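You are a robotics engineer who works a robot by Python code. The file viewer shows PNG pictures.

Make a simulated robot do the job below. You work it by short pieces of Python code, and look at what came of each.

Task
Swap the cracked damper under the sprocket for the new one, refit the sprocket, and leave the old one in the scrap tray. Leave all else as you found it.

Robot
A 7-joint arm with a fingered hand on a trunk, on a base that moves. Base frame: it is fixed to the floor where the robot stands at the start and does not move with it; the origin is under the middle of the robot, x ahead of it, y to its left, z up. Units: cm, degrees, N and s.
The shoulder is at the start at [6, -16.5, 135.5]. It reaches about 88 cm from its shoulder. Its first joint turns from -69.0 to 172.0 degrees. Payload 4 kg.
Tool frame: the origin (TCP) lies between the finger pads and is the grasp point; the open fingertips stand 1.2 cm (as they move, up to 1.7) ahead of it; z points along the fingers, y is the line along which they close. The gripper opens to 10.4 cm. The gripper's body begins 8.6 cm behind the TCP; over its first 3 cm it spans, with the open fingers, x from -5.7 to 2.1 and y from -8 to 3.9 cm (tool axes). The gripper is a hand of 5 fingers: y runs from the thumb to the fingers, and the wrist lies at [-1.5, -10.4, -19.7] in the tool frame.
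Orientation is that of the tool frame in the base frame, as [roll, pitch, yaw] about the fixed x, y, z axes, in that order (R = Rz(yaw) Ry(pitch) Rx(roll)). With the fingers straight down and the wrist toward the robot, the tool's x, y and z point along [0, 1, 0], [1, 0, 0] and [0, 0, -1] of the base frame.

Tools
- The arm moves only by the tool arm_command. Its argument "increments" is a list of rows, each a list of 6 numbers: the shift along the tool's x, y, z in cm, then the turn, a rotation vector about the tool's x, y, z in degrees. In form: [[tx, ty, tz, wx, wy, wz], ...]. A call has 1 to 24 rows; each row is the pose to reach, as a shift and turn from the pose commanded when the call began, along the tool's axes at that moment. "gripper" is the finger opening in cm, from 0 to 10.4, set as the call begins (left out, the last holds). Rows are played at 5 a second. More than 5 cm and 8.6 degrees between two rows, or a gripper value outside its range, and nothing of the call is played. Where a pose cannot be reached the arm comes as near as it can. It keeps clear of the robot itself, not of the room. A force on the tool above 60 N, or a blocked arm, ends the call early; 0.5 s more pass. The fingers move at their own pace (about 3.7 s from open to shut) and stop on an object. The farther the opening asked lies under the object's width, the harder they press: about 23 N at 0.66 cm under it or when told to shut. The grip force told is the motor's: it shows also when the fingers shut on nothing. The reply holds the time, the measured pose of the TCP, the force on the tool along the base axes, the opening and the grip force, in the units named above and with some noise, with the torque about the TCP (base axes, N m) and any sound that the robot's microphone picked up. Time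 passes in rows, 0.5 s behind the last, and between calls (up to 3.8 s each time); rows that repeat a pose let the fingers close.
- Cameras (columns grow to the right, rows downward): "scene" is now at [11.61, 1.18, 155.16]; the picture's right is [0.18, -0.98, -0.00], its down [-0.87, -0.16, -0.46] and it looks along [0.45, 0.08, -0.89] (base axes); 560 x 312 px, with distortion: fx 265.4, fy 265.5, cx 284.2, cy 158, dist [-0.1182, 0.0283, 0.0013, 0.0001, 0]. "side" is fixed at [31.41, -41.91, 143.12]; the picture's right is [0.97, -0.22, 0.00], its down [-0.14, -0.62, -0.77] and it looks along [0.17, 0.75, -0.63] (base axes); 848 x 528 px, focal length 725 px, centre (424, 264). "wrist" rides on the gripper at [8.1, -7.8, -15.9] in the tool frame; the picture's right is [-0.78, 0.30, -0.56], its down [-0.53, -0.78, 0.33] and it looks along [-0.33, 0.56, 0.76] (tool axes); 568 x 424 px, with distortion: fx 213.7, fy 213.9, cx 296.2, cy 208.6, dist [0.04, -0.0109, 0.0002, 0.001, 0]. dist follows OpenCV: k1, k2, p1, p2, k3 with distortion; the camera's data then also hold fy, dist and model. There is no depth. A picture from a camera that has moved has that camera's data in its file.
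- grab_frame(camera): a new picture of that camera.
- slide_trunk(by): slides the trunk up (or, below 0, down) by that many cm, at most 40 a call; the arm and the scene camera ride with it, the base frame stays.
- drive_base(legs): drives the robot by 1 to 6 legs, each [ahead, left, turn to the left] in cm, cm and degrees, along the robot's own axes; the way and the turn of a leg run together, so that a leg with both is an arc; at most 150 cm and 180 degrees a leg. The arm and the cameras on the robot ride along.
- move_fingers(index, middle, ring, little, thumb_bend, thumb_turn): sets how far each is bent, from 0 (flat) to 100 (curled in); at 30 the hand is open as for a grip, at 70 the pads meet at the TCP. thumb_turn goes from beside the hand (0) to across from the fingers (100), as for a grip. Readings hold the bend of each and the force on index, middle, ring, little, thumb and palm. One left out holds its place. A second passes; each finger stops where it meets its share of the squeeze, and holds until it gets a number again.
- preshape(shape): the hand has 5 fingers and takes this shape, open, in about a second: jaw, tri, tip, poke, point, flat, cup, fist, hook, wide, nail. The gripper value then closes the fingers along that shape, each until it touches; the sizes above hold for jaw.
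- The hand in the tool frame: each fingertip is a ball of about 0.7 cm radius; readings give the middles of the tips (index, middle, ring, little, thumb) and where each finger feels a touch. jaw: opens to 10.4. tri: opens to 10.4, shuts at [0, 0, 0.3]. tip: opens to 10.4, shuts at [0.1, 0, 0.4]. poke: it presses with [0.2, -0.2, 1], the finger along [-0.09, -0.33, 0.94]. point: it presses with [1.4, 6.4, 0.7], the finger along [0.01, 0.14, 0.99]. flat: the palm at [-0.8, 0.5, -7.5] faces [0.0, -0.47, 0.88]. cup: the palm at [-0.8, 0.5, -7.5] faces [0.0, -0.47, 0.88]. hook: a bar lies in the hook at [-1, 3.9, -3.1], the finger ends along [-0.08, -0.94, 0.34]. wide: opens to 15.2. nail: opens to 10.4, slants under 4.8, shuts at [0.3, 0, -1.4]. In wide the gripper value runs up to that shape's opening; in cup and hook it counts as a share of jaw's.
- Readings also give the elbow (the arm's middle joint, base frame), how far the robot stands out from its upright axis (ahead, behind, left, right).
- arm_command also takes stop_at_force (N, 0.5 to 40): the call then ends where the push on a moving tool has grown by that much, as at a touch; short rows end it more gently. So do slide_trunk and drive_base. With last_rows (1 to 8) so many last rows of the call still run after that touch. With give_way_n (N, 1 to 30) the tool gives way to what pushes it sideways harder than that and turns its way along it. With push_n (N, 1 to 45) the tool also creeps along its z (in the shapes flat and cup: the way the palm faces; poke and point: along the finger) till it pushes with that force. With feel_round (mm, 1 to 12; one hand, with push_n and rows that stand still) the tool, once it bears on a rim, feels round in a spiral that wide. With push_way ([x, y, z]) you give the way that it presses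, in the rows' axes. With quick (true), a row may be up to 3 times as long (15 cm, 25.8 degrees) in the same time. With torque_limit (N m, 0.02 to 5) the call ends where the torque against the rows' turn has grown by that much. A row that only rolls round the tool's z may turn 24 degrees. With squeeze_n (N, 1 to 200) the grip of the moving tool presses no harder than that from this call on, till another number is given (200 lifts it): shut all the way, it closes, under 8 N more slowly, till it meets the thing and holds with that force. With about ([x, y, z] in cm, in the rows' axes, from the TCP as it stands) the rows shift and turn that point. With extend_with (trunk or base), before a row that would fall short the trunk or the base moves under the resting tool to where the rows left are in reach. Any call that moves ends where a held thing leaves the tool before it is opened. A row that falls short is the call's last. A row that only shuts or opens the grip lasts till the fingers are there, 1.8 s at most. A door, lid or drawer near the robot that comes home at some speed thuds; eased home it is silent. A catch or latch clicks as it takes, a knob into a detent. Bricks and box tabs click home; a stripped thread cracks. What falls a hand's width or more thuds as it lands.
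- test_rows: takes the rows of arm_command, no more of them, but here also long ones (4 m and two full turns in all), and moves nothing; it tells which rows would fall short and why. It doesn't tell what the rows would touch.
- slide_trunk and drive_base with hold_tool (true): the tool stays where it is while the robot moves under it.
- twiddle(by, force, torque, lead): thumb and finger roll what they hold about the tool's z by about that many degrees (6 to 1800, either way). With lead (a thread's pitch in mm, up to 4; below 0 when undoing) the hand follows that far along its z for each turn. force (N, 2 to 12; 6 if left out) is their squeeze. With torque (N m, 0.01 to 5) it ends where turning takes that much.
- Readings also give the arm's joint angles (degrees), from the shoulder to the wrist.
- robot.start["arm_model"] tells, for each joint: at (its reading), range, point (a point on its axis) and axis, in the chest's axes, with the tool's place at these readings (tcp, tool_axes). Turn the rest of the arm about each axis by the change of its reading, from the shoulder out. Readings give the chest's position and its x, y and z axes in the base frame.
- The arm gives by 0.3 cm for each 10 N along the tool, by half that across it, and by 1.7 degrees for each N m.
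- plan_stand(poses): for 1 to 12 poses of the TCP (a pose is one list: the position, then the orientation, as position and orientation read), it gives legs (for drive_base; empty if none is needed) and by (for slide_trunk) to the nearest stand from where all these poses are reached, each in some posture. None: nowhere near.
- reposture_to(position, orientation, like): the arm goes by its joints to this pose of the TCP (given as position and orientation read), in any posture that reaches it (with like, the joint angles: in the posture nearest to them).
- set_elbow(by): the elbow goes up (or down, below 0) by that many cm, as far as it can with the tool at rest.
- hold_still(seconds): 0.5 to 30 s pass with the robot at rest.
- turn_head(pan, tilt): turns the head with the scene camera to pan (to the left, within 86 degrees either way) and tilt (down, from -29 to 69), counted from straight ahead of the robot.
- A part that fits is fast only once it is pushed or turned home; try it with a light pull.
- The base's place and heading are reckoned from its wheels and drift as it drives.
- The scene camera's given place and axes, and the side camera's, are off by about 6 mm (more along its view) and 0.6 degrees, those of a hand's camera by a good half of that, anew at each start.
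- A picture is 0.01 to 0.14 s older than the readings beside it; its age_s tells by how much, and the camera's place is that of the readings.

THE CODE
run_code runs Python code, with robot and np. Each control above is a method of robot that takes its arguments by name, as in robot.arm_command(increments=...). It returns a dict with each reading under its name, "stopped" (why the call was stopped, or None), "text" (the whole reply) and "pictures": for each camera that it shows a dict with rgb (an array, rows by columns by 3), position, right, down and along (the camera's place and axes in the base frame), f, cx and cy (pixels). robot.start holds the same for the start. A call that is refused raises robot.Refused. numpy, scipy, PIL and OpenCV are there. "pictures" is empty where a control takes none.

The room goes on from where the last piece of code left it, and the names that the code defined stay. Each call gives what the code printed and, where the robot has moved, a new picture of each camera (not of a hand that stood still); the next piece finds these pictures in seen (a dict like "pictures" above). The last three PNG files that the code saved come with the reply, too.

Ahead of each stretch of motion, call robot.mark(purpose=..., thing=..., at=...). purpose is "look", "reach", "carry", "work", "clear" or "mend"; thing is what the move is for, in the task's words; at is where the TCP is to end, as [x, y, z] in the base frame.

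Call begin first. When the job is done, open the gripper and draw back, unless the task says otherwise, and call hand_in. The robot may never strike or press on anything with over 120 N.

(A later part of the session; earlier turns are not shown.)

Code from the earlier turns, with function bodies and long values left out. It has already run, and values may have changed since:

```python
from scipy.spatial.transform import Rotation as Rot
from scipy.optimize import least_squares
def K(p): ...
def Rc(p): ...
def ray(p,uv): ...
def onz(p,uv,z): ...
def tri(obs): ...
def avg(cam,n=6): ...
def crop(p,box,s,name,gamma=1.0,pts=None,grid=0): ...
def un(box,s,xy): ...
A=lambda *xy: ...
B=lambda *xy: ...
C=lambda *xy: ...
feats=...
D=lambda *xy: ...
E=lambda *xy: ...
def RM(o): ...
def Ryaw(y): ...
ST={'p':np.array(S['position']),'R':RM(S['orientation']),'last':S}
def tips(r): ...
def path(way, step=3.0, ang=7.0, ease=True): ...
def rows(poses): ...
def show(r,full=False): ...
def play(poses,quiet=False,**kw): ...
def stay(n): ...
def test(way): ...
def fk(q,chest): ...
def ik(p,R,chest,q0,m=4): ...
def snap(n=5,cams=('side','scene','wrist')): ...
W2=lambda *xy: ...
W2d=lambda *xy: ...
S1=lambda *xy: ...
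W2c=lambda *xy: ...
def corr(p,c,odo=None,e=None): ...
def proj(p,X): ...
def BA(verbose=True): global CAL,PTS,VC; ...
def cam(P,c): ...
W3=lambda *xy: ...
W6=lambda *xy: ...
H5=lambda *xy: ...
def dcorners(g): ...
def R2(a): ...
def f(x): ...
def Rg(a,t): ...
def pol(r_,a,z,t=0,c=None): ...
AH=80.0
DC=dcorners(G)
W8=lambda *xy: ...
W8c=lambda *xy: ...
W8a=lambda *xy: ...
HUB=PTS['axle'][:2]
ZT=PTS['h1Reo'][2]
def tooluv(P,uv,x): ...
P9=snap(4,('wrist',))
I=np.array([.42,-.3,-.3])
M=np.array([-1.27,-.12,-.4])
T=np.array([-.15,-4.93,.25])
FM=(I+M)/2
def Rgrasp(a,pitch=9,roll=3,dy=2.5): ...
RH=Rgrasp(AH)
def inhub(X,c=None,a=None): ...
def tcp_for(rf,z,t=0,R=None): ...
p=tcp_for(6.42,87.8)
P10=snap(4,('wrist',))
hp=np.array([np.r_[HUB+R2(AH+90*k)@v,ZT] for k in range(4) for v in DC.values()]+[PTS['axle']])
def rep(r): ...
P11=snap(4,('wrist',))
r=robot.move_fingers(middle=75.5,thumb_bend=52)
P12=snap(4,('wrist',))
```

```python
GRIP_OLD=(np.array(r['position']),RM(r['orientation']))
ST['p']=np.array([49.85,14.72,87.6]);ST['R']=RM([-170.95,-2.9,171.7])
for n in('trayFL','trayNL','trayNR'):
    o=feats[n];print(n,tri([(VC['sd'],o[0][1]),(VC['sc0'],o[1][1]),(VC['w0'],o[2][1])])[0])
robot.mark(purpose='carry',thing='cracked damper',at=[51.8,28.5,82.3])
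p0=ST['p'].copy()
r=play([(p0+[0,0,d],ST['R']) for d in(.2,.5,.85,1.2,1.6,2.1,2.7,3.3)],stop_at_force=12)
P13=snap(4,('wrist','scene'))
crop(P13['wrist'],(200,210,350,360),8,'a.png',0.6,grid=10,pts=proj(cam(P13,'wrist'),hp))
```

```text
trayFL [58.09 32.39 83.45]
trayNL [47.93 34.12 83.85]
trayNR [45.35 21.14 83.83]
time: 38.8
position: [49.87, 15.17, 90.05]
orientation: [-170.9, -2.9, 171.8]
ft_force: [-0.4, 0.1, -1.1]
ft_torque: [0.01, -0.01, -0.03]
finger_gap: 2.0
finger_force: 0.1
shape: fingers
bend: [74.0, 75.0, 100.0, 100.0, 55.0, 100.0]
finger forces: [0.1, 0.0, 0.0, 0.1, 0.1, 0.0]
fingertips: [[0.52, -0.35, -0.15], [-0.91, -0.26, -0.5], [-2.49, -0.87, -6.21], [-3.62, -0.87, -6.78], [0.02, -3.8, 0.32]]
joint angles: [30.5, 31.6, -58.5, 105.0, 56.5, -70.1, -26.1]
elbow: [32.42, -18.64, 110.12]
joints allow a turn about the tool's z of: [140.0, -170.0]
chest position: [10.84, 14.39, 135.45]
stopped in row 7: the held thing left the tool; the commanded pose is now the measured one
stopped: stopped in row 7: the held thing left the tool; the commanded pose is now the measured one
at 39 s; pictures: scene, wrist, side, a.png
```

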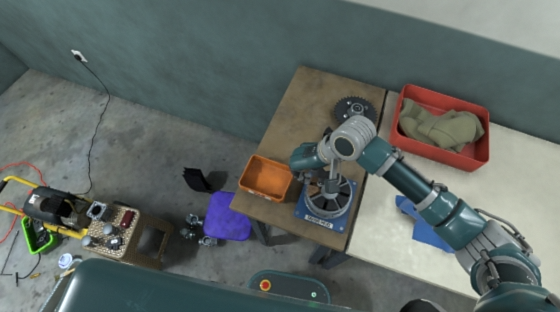

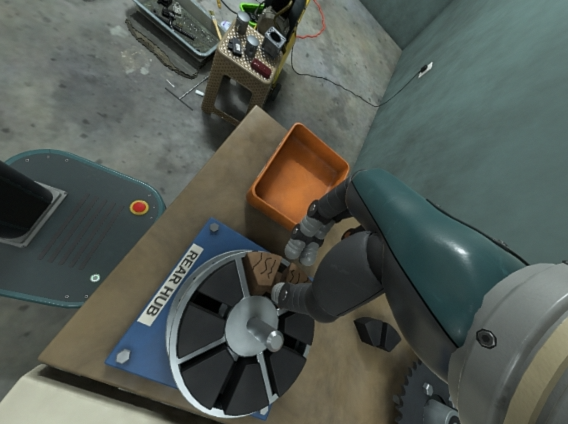

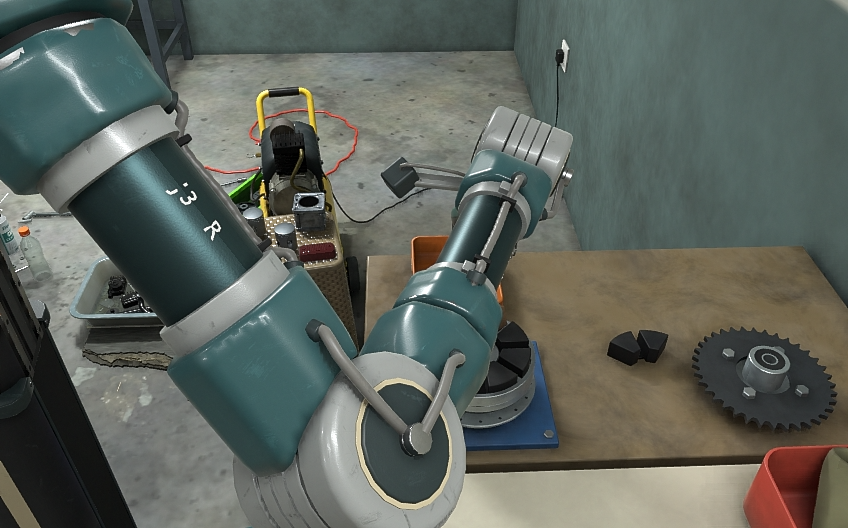

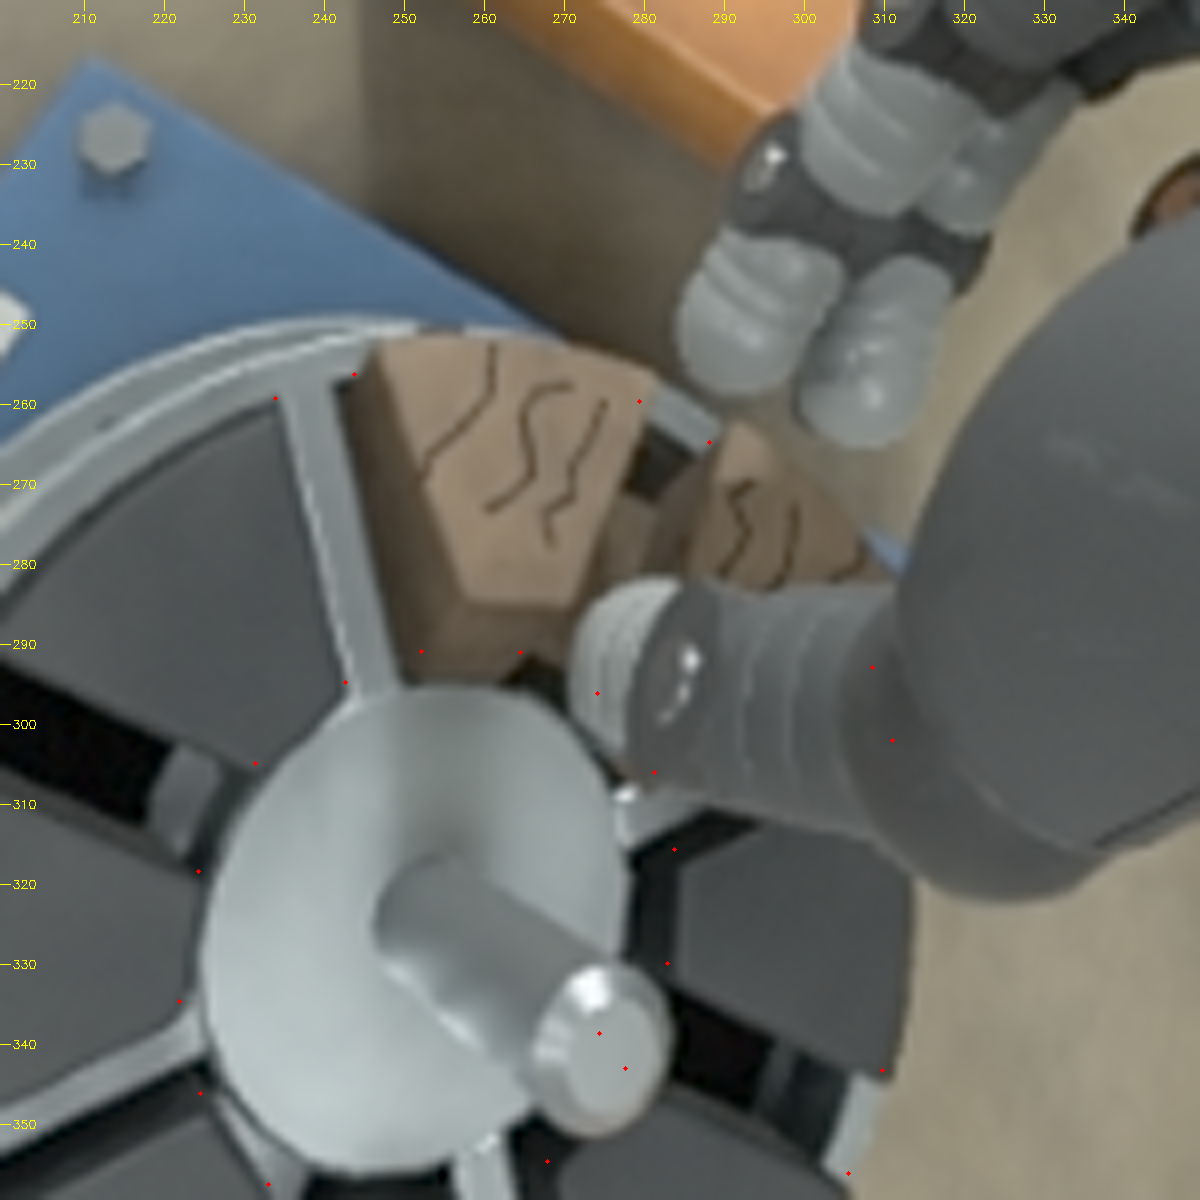

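```python
WZ=lambda *xy:un((200,210),8,xy)
def refine(P,obs,sig=(.15,.15,.15,.15,.15,.15)):
    def f(e):
        c=corr(P['wrist'],CAL['wrist']+e);return np.r_[np.concatenate([(proj(c,X)[0]-u)/.4 for X,u in obs]),e/np.array(sig)]
    s=least_squares(f,np.zeros(6));c=corr(P['wrist'],CAL['wrist']+s.x);c0=cam(P,'wrist')
    dR=Rc(c).T@Rc(c0);p=c['position']+dR@(np.array(P['r']['position'])-c0['position'])
    print('refine',s.x,'res',np.std(s.fun[:-6])*.4,'tcp seen',p,'read',P['r']['position']);return c,p,dR@RM(P['r']['orientation'])
def hc(k,n,z=None): return np.r_[HUB+R2(AH+90*k)@DC[n],ZT if z is None else z]
c13,_,_=refine(P13,[(PTS['bNL'],WZ(116,137)),(PTS['axle'],WZ(615,1057)),(PTS['h1Reo'],WZ(276,403)),(PTS['pNL'],WZ(90,55)),(hc(3,'Lso'),WZ(892,1082))])
DH=2.4
def fitd(c,obs,x0,prior=None):
    def f(x):
        R=Rot.from_rotvec(x[3:],degrees=True).as_matrix()@Rot.from_euler('z',AH,degrees=True).as_matrix()
        o=[(proj(cc,x[:3]+R@(np.array(X)-[4,0,0]))[0]-u)/.4 for cc,X,u in obs]
        if prior is not None:o.append((x-x0)/prior)
        return np.concatenate(o)
    s=least_squares(f,x0);x=s.x;R=Rot.from_rotvec(x[3:],degrees=True).as_matrix()@Rot.from_euler('z',AH,degrees=True).as_matrix()
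    print('fit',x,'res',np.std(s.fun)*.4,'sig',np.sqrt(np.diag(np.linalg.inv(s.jac.T@s.jac))));return x[:3]-R@[4,0,0],R
d3=lambda n,z=0:np.r_[DC[n],z]
# crack ends as extra marks
c11,_,_=refine(P11,[(PTS['bNL'],WZ(149,90)),(PTS['axle'],WZ(762,1120)),(PTS['h1Reo'],WZ(346,372)),(hc(3,'Lso'),WZ(1030,1133))])
cr11=[(572,357),(540,567),(648,404),(611,606),(684,426),(834,517),(877,541)];cr13=[(494,345),(486,511),(572,385),(552,547),(605,400),(752,482),(796,505)]
CR=[np.r_[inhub(onz(c11,WZ(*u),ZT))[0,:2],0] for u in cr11]
obs=[(c13,X,WZ(*u)) for X,u in zip(CR,cr13)]+[(c13,d3(n),WZ(*u)) for n,u in{'Leo':(378,342),'Lso':(660,375),'Lsi':(566,606),'Lei':(468,601),'Rso':(735,414)}.items()]
t,R=fitd(c13,obs,np.r_[pol(4,AH,88.6),0,0,0])
for z in(0,-DH): print({n:inhub(t+R@d3(n,z))[0] for n in DC})
allc=np.array([t+R@d3(n,z) for n in DC for z in(0,-DH)])
crop(P13['wrist'],(225,235,325,325),12,'a.png',0.6,grid=10,pts=proj(c13,allc))
crop(P13['scene'],(295,160,365,230),16,'c.png',0.6,grid=10)
```

```text
refine [-0.13 -0.07  0.14  0.01 -0.03 -0.03] res 0.4395601482531073 tcp seen [49.78 15.25 89.88] read [49.87, 15.17, 90.05]
refine [-0.06  0.06  0.04  0.03  0.    0.  ] res 0.41170665416870095 tcp seen [49.8  14.87 87.53] read [49.81, 14.91, 87.6]
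fit [ 49.8   13.1   88.5  -20.51  -7.7   -1.47] res 0.4203188628591247 sig [0.06 0.02 0.16 1.4  1.16 0.38]
{'Lsi': array([ 3.22,  0.7 , 88.86]), 'Lei': array([ 2.8 ,  1.72, 88.8 ]), 'Lso': array([ 6.06,  0.53, 87.9 ]), 'Leo': array([ 4.8 ,  3.67, 87.72]), 'Rsi': array([ 3.23, -0.31, 89.06]), 'Rei': array([ 2.82, -1.27, 89.39]), 'Rso': array([ 6.07, -0.48, 88.1 ]), 'Reo': array([ 4.84, -3.46, 89.13])}
{'Lsi': array([ 2.44,  0.26, 86.63]), 'Lei': array([ 2.02,  1.28, 86.58]), 'Lso': array([ 5.29,  0.09, 85.67]), 'Leo': array([ 4.02,  3.22, 85.49]), 'Rsi': array([ 2.45, -0.75, 86.83]), 'Rei': array([ 2.04, -1.72, 87.17]), 'Rso': array([ 5.29, -0.92, 85.87]), 'Reo': array([ 4.07, -3.91, 86.9 ])}
at 39 s; pictures: a.png, c.png
```

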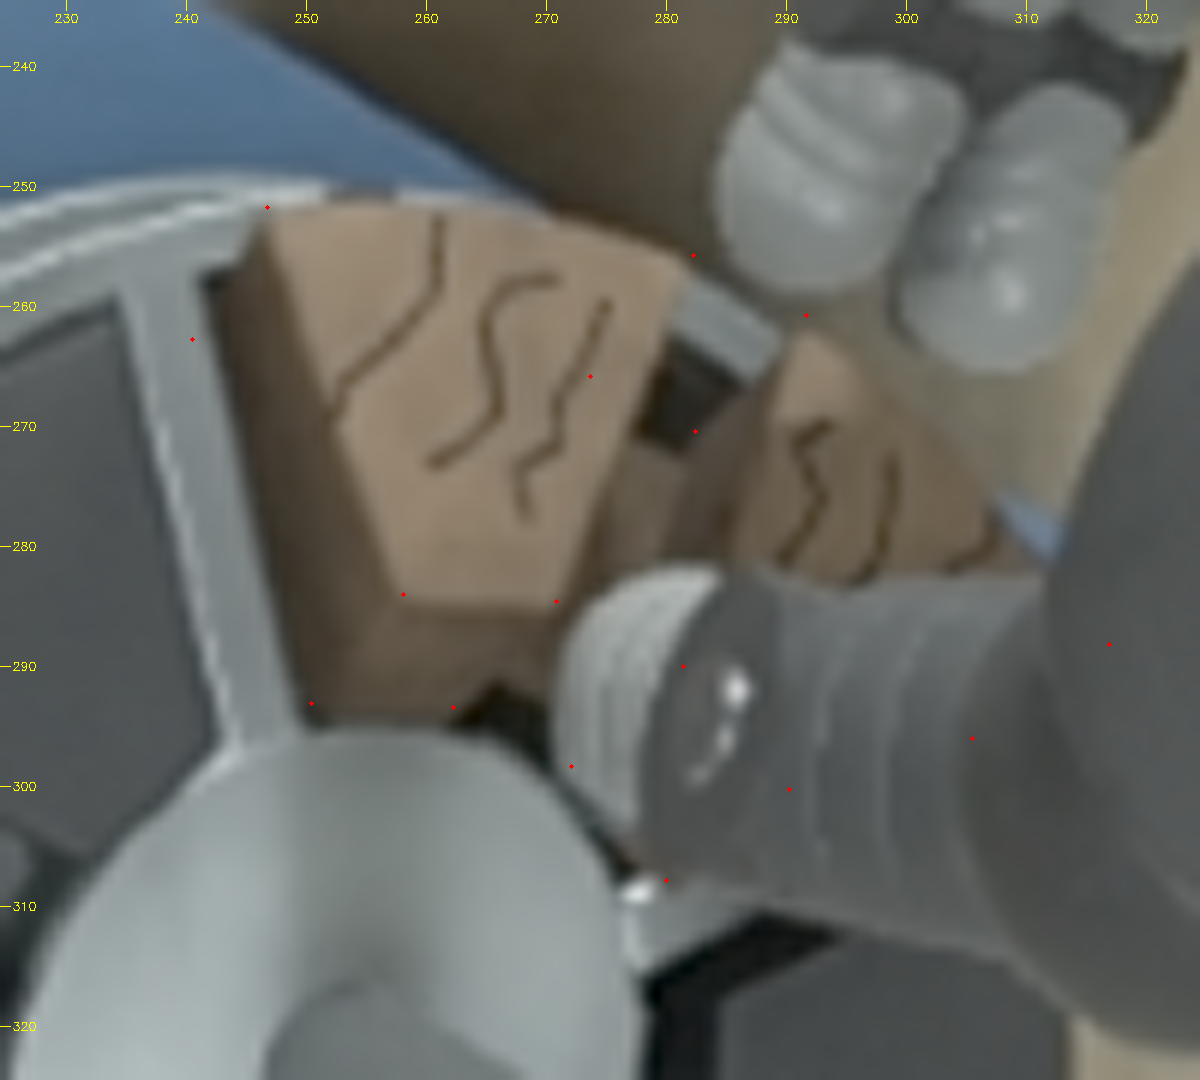

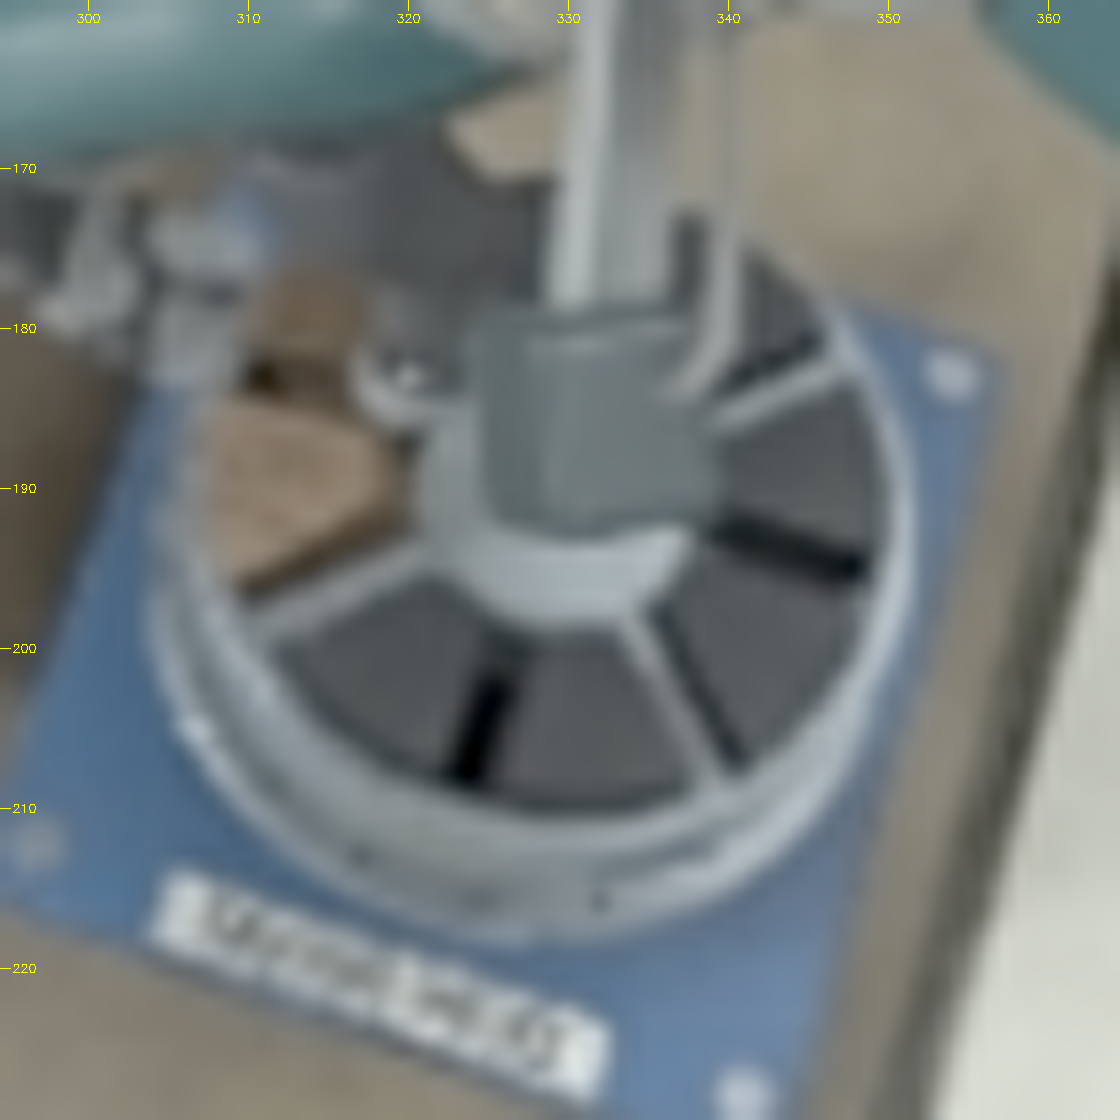

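```python
TD,RD=t+np.array([-.04,-.02,.1]),R
FLIP=np.array([[0,1,0],[1,0,0],[0,0,-1.]])   # tool axes in the damper frame
def Rx(a): return Rot.from_euler('x',a,degrees=True).as_matrix()
def Ry(a): return Rot.from_euler('y',a,degrees=True).as_matrix()
def Rz(a): return Rot.from_euler('z',a,degrees=True).as_matrix()
RO=RD@FLIP@Rx(-3)@Ry(3)
print(Rot.from_matrix(RO).as_euler('xyz',degrees=True))
MID=np.array([-.15,-.12,.28])
def tcp_d(x,y,z,TD_=None,RD_=None,R_=None):
    TD_=TD if TD_ is None else TD_;RD_=RD if RD_ is None else RD_;R_=RO if R_ is None else R_
    return TD_+RD_@np.array([x,y,z])-R_@MID
robot.mark(purpose='mend',thing='cracked damper',at=tcp_d(4.15,0,-.55).tolist())
print(ST['p'],tcp_d(4.15,0,1.5))
r=play(path([(ST['p']+[0,-.3,.35],ST['R']@Rx(2)),(tcp_d(4.1,0,1.4),RO)],step=.5,ang=3),gripper=3.5,squeeze_n=14,stop_at_force=4)
P14=snap(4,('wrist',))
crop(P14['wrist'],(200,180,350,330),8,'a.png',0.6,grid=10,pts=proj(cam(P14,'wrist'),np.r_[[TD+RD@d3(n) for n in DC],[PTS['axle'],PTS['bNL'],PTS['h1Reo']],tips(r)]))
print((tips(r)[[0,1,4]]-TD)@RD)
```

```text
[-164.18    8.3   169.56]
[49.87 15.17 90.05] [49.46 13.96 90.15]
time: 40.5
position: [49.53, 13.78, 89.98]
orientation: [-164.3, 8.1, 169.6]
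ft_force: [-0.1, 1.3, -0.1]
ft_torque: [-0.01, 0.01, -0.02]
finger_gap: 3.33
finger_force: 0.0
shape: tri
bend: [57.0, 56.0, 95.0, 96.0, 57.0, 100.0]
finger forces: [0.0, 0.0, 0.0, 0.0, 0.0, 0.0]
fingertips: [[0.91, 2.41, 0.42], [-0.91, 2.43, 0.41], [-2.57, -0.69, -5.58], [-3.55, -0.82, -6.24], [0.0, -2.64, 0.32]]
joint angles: [29.3, 32.2, -62.6, 112.3, 38.7, -73.6, -16.5]
elbow: [31.67, -18.49, 110.14]
joints allow a turn about the tool's z of: [140.0, -190.0]
chest position: [10.79, 14.35, 135.45]
stopped: None
[[ 6.58  1.01  1.32]
 [ 6.61 -0.81  1.23]
 [ 1.54  0.09  1.09]]
at 40 s; pictures: scene, wrist, side, a.png
```

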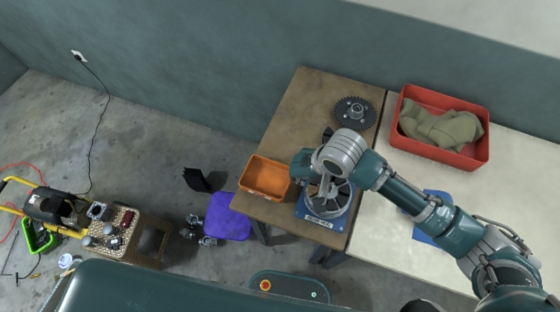

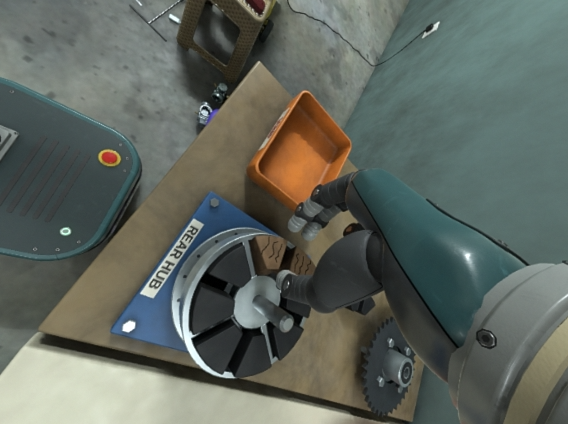

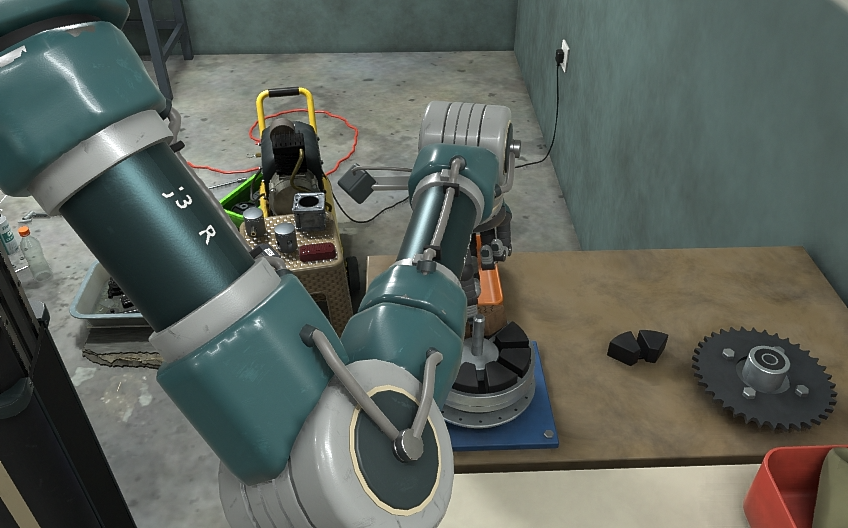

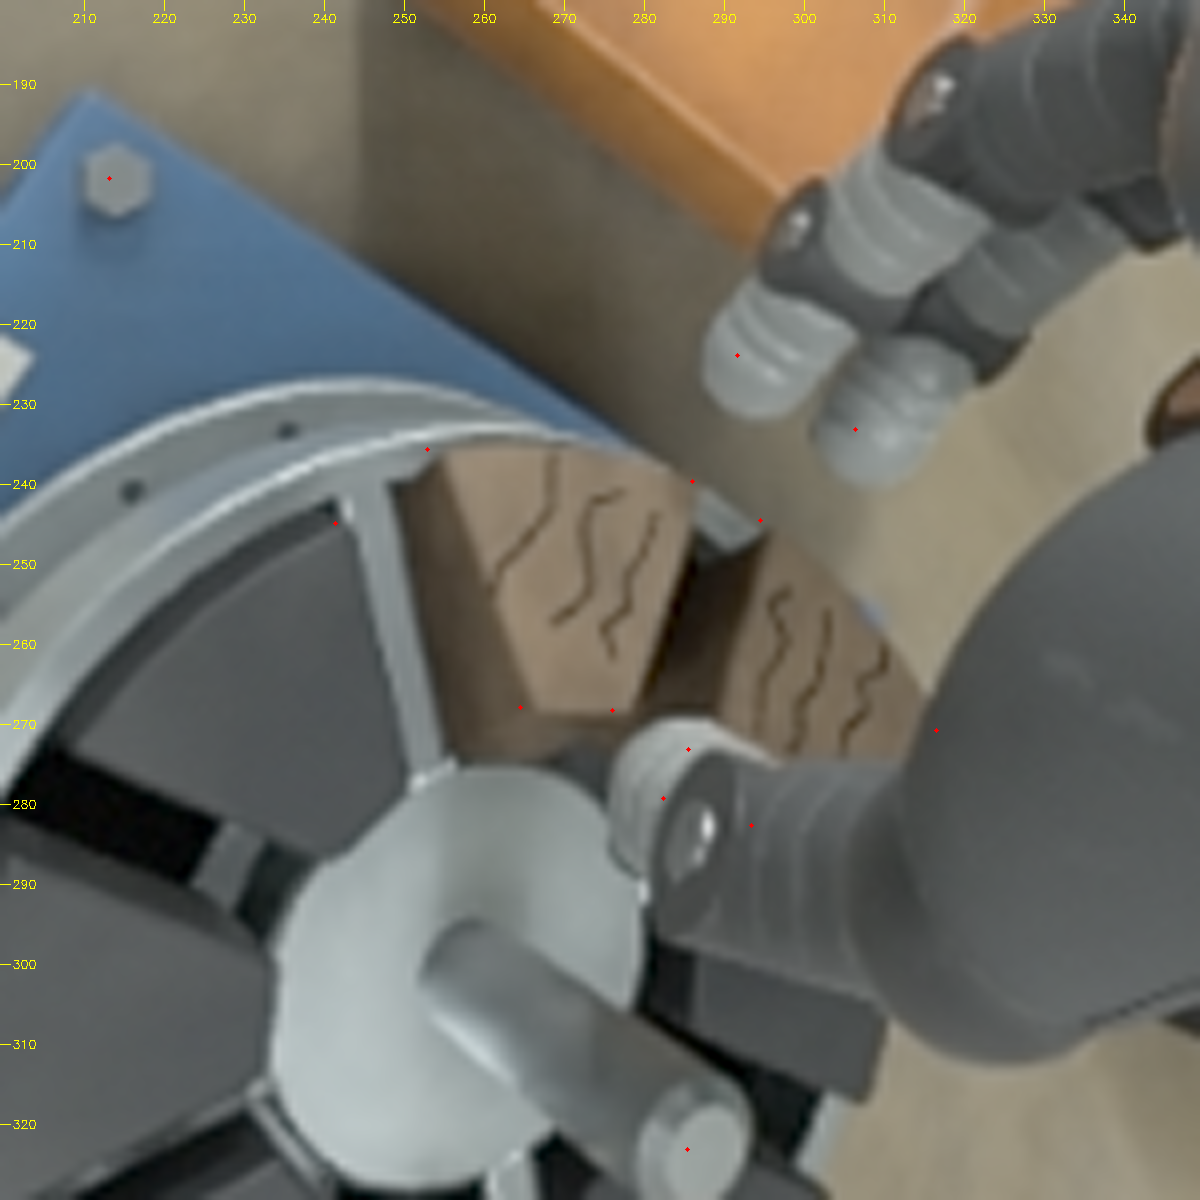

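```python
WY=lambda *xy:un((200,180),8,xy)
c14,p14,R14=refine(P14,[(PTS['bNL'],WY(118,181)),(PTS['axle'],WY(702,1147)),(PTS['h1Reo'],WY(338,514)),(PTS['pNL'],WY(88,87)),(hc(3,'Lso'),WY(868,1102)),(PTS['lab2'],WY(36,354))])
cr14=[(555,455),(552,625),(626,492),(613,658),(657,512),(789,588),(828,608)]
obs2=obs+[(c14,X,WY(*u)) for X,u in zip(CR,cr14)]+[(c14,d3(n),WY(*u)) for n,u in{'Leo':(441,453),'Lso':(701,483),'Lsi':(633,712),'Lei':(536,711),'Rso':(772,528)}.items()]
TD,RD=fitd(None,obs2,np.r_[pol(4,AH,88.6),0,0,0])
for z in(0,-DH): print({n:inhub(TD+RD@d3(n,z))[0] for n in DC})
OFF=np.array([[-.2,0,-.1],[-.16,0,-.1],[-.12,0,0]])
print('tips in damper',(p14+(np.array(r['fingertips'])[[0,1,4]]+OFF)@R14.T-TD)@RD)
print('goal fingers in hub',inhub(np.array([TD+RD@[6.55,.9,-.5],TD+RD@[6.55,-.9,-.5],TD+RD@[6.05,.9,-.5],TD+RD@[1.5,0,-.7]])))
```

```text
refine [-0.07  0.07  0.04  0.06 -0.11  0.08] res 0.4223985791114534 tcp seen [49.48 13.71 89.88] read [49.53, 13.78, 89.98]
fit [ 49.68  13.06  88.87 -22.55  -6.41  -1.37] res 0.49355305503106905 sig [0.03 0.01 0.06 0.8  0.69 0.27]
{'Lsi': array([ 3.18,  0.82, 89.29]), 'Lei': array([ 2.76,  1.84, 89.27]), 'Lso': array([ 5.99,  0.65, 88.22]), 'Leo': array([ 4.73,  3.8 , 88.14]), 'Rsi': array([ 3.19, -0.19, 89.48]), 'Rei': array([ 2.79, -1.17, 89.81]), 'Rso': array([ 6.  , -0.36, 88.41]), 'Reo': array([ 4.79, -3.36, 89.43])}
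{'Lsi': array([ 2.32,  0.41, 87.09]), 'Lei': array([ 1.9 ,  1.43, 87.07]), 'Lso': array([ 5.12,  0.25, 86.02]), 'Leo': array([ 3.86,  3.39, 85.94]), 'Rsi': array([ 2.33, -0.6 , 87.27]), 'Rei': array([ 1.93, -1.57, 87.61]), 'Rso': array([ 5.13, -0.77, 86.21]), 'Reo': array([ 3.93, -3.76, 87.23])}
tips in damper [[ 6.62  0.83  1.13]
 [ 6.64 -0.95  1.06]
 [ 1.59  0.03  0.62]]
goal fingers in hub [[ 6.72  0.89 87.35]
 [ 6.74 -0.88 87.67]
 [ 6.26  0.92 87.52]
 [ 1.95  0.25 89.12]]
at 40 s; pictures: none, as the robot has not moved
```

```python
d=RD@np.array([0.0,.04,-1.5])
ST['p']=np.array(r['position'])
ps=[(ST['p']+d*k,RO@Rx(2*k)) for k in(.25,.5,.7,.87,1)]
r=play(ps,stop_at_force=3,quiet=True);print(r['position'],r['stopped'],r['finger forces'],r.get('touch'),(tips(r)[[0,1,4]]-TD)@RD)
if (not r['stopped']) or np.linalg.norm(np.array(r['position'])-ps[-1][0])<.35:
    r=play(stay(4),gripper=0,squeeze_n=14)
    print((tips(r)[[0,1,4]]-TD)@RD)
P15=snap(3,('wrist',))
crop(P15['wrist'],(200,180,350,330),8,'a.png',0.6,grid=10,pts=proj(cam(P15,'wrist'),np.r_[[TD+RD@d3(n) for n in DC],[PTS['axle'],PTS['bNL'],PTS['h1Reo']]]))
```

```text
[49.5, 13.24, 88.71] None [0.0, 0.1, 0.0, 0.1, 0.0, 0.0] None [[ 6.61  1.14 -0.32]
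 [ 6.62 -0.67 -0.37]
 [ 1.56  0.26 -0.53]]
time: 43.4
position: [49.5, 13.2, 88.68]
orientation: [-162.1, 8.2, 169.5]
ft_force: [0.7, 0.1, -0.2]
mean force: [0.6, 0.16, 0.17]
ft_torque: [0.03, 0.02, 0.05]
finger_gap: 2.57
finger_force: 14.1
shape: tri
bend: [61.0, 61.0, 100.0, 100.0, 60.0, 100.0]
finger forces: [6.4, 6.1, 0.1, 0.1, 12.1, 0.0]
fingertips: [[0.78, 1.85, 0.43], [-0.94, 1.86, 0.36], [-2.48, -0.76, -6.31], [-3.6, -0.62, -6.82], [-0.03, -1.91, 0.24]]
touch: [[0.84, 1.42, 0.26], [-0.81, 1.41, 0.28], -, -, [0.11, -1.59, 0.23]]
joint angles: [29.0, 31.9, -63.5, 110.5, 37.3, -73.9, -16.6]
elbow: [31.81, -18.38, 109.83]
joints allow a turn about the tool's z of: [140.0, -190.0]
chest position: [10.83, 14.35, 135.45]
stopped: None
[[ 6.03  1.02 -0.4 ]
 [ 6.03 -0.7  -0.4 ]
 [ 2.26  0.22 -0.45]]
at 43 s; pictures: scene, wrist, side, a.png
```

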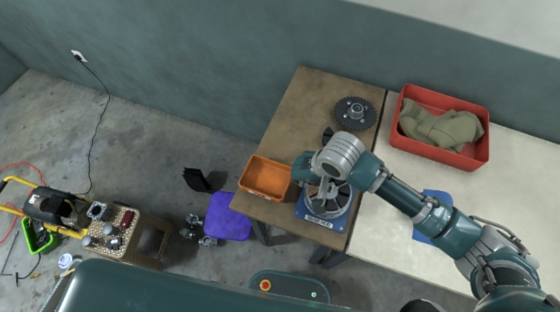

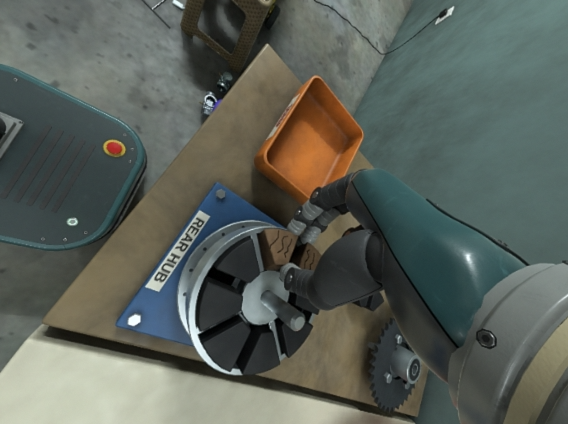

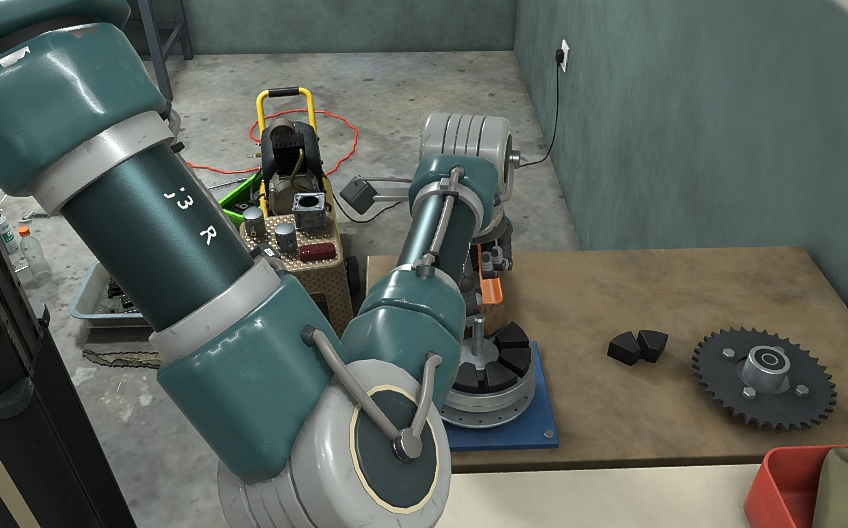

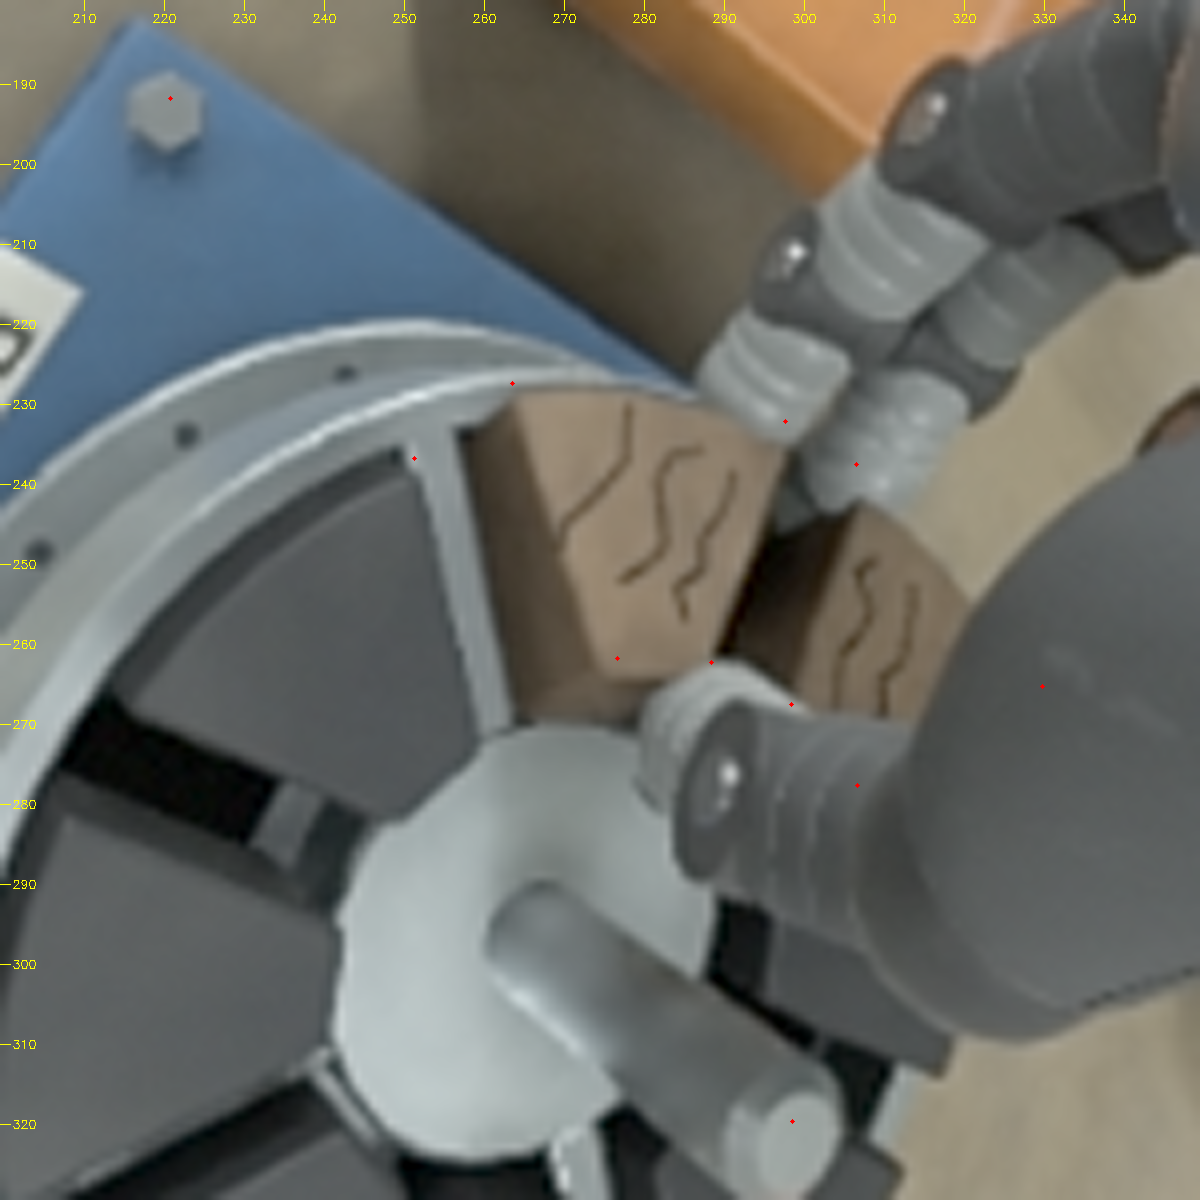

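```python
robot.mark(purpose='carry',thing='cracked damper',at=[51.7,26.8,82.4])
p0=ST['p'].copy();u=np.array([-.03,.12,1])
r=play([(p0+u*d,ST['R']) for d in(.2,.5,.85,1.25,1.7,2.2,2.8)],stop_at_force=10)
P16=snap(4,('wrist',))
crop(P16['wrist'],(200,180,350,330),8,'a.png',0.6,grid=10)
```

```text
time: 45.3
position: [49.44, 13.39, 91.42]
orientation: [-162.1, 8.2, 169.5]
ft_force: [0.1, 0.3, -0.8]
ft_torque: [0.01, 0.02, -0.02]
finger_gap: 2.55
finger_force: 14.0
shape: tri
bend: [61.0, 61.0, 100.0, 100.0, 60.0, 100.0]
finger forces: [6.6, 5.9, 0.1, 0.0, 12.7, 0.0]
fingertips: [[0.78, 1.85, 0.43], [-0.94, 1.86, 0.36], [-2.49, -0.47, -6.5], [-3.68, -0.58, -7.09], [-0.03, -1.91, 0.24]]
touch: [[0.81, 1.45, 0.26], [-0.76, 1.41, 0.36], -, -, [0.13, -1.64, 0.38]]
joint angles: [30.8, 31.9, -62.4, 114.0, 38.9, -78.0, -14.9]
elbow: [32.49, -18.28, 110.2]
joints allow a turn about the tool's z of: [140.0, -190.0]
chest position: [10.82, 14.36, 135.45]
stopped: None
at 45 s; pictures: scene, wrist, side, a.png
```

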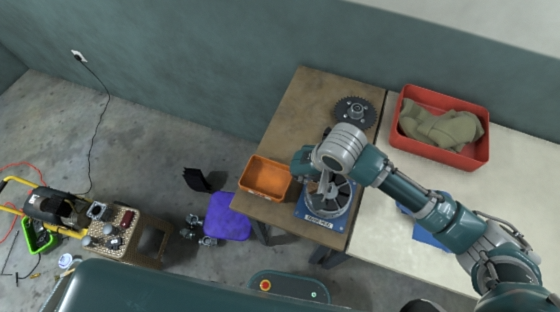

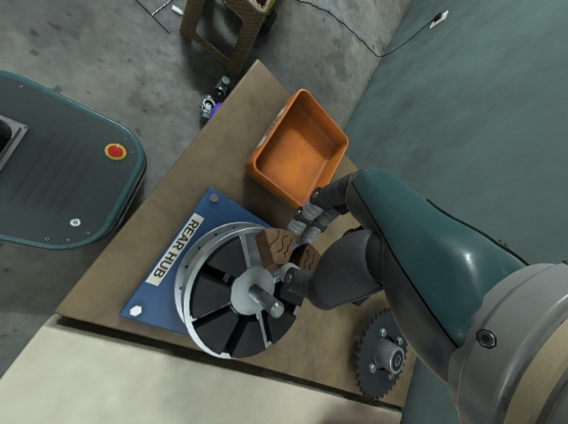

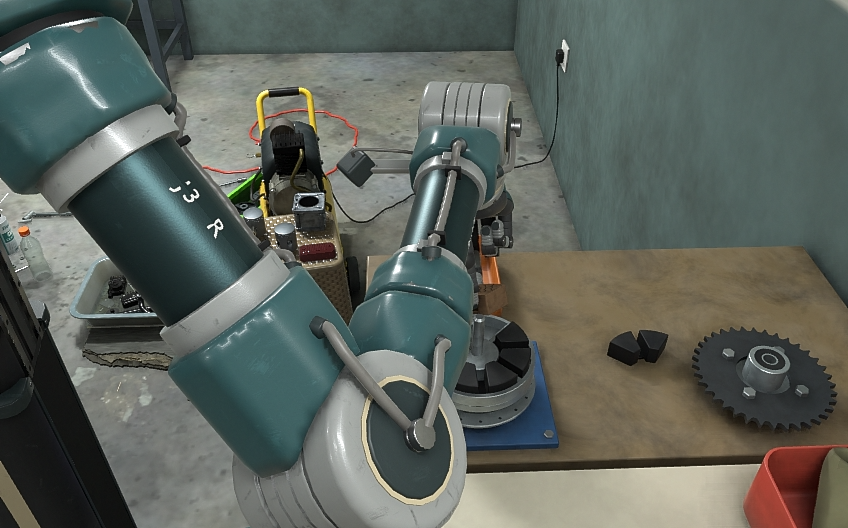

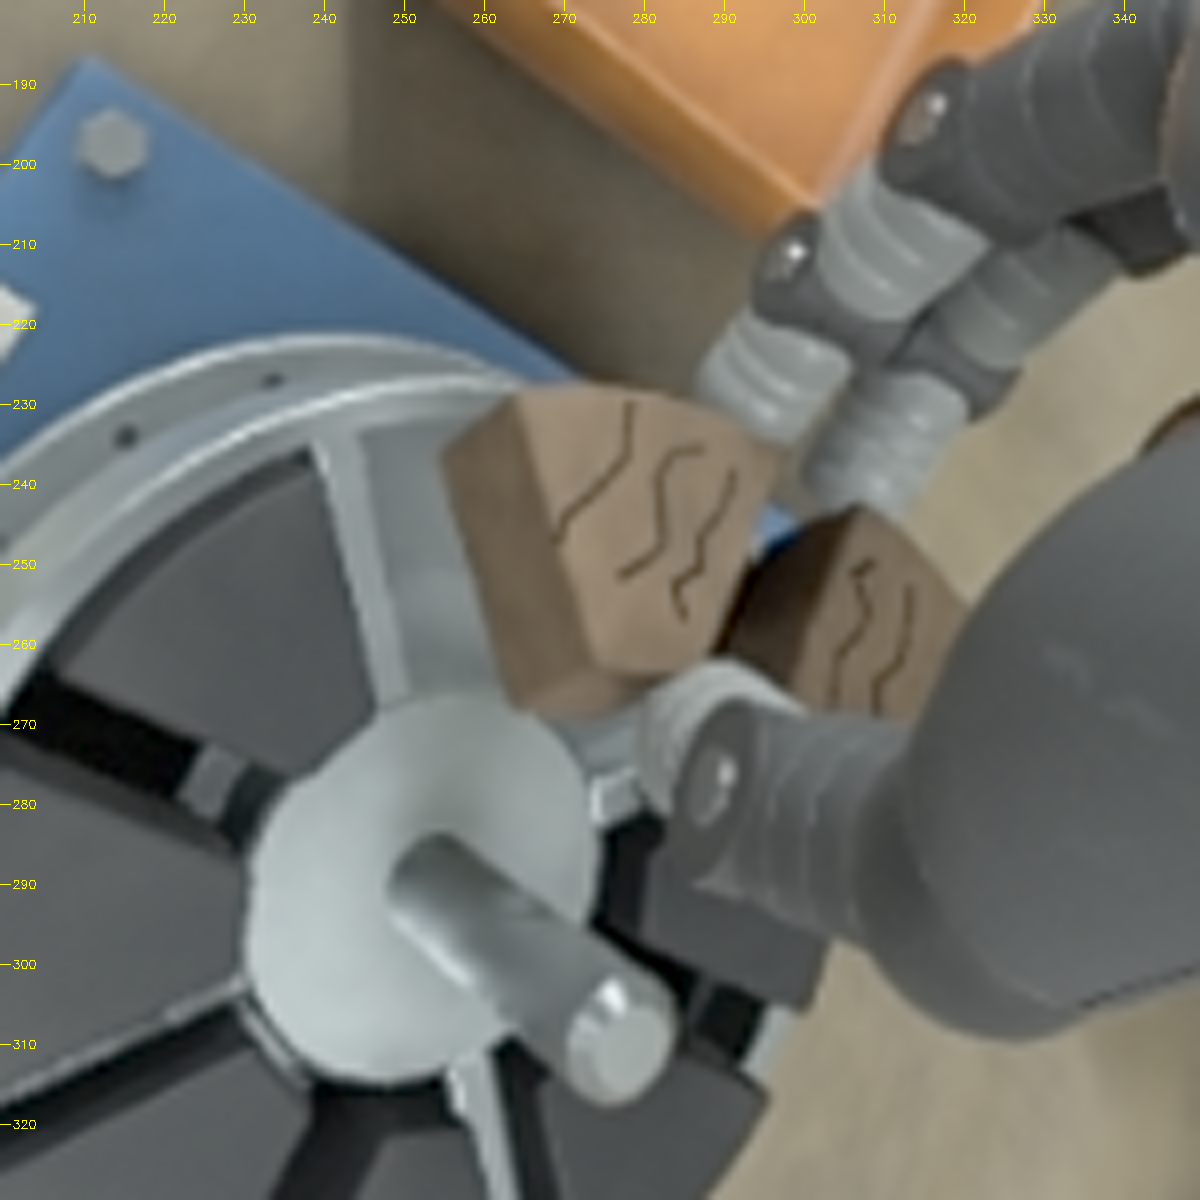

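```python
RT=Rz(AH)@FLIP@Rx(-1)@Ry(3)
ps=path([([50.2,18,91.6],Rz(AH)@FLIP@Rx(12)@Ry(-4)),([51.3,24.5,89],Rz(AH)@FLIP@Rx(3)@Ry(1)),([51.7,26.8,86],RT),([51.7,26.8,84.2],RT)],step=2.2,ang=5)
print(robot.test_rows(increments=rows(ps+[(np.array([51.7,26.8,82]),RT)]))['text'])
r=play(ps,quiet=True);print(r['position'],r['stopped'],r['finger forces'])
if not r['stopped']:
    r=play([(np.array([51.7,26.8,z]),RT) for z in np.r_[83.7,83.3,np.arange(83,81.7,-.2)]],stop_at_force=2.5)
P17=snap(3)
crop(P17['wrist'],(150,130,400,380),5,'a.png',0.7,grid=20)
```

```text
every row is in reach
fingertips at the last pose, as now bent (base frame): [[51.1, 28.9, 81.8], [52.8, 28.6, 81.8], [54.3, 25.8, 88.5], [55.5, 25.4, 89.0], [51.3, 25.0, 81.8]]
[51.62, 26.84, 84.15] None [6.6, 5.8, 0.1, 0.0, 12.6, 0.0]
time: 49.3
position: [51.65, 26.88, 82.78]
orientation: [179.0, -2.9, 170.3]
ft_force: [0.2, -0.1, 0.4]
ft_torque: [0.04, -0.01, 0.01]
finger_gap: 2.57
finger_force: 13.8
shape: tri
bend: [61.0, 62.0, 100.0, 100.0, 60.0, 100.0]
finger forces: [6.9, 6.3, 0.0, 0.0, 13.3, 0.1]
fingertips: [[0.76, 1.95, 0.34], [-0.94, 1.86, 0.36], [-2.46, -0.45, -6.46], [-3.68, -0.58, -7.09], [-0.05, -1.96, 0.31]]
touch: [[0.75, 1.39, 0.28], [-0.8, 1.41, 0.33], -, -, [0.1, -1.71, 0.27]]
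joint angles: [27.4, 15.5, -61.2, 83.9, 53.5, -53.5, -33.0]
elbow: [32.82, -9.58, 106.38]
joints allow a turn about the tool's z of: [90.0, -150.0]
chest position: [10.72, 14.35, 135.48]
stopped in row 7: the force on the tool changed by as much as was asked; the commanded pose now lies on the row's line, as far along as the tool got
stopped: stopped in row 7: the force on the tool changed by as much as was asked; the commanded pose now lies on the row's line, as far along as the tool got
at 49 s; pictures: scene, wrist, side, a.png
```

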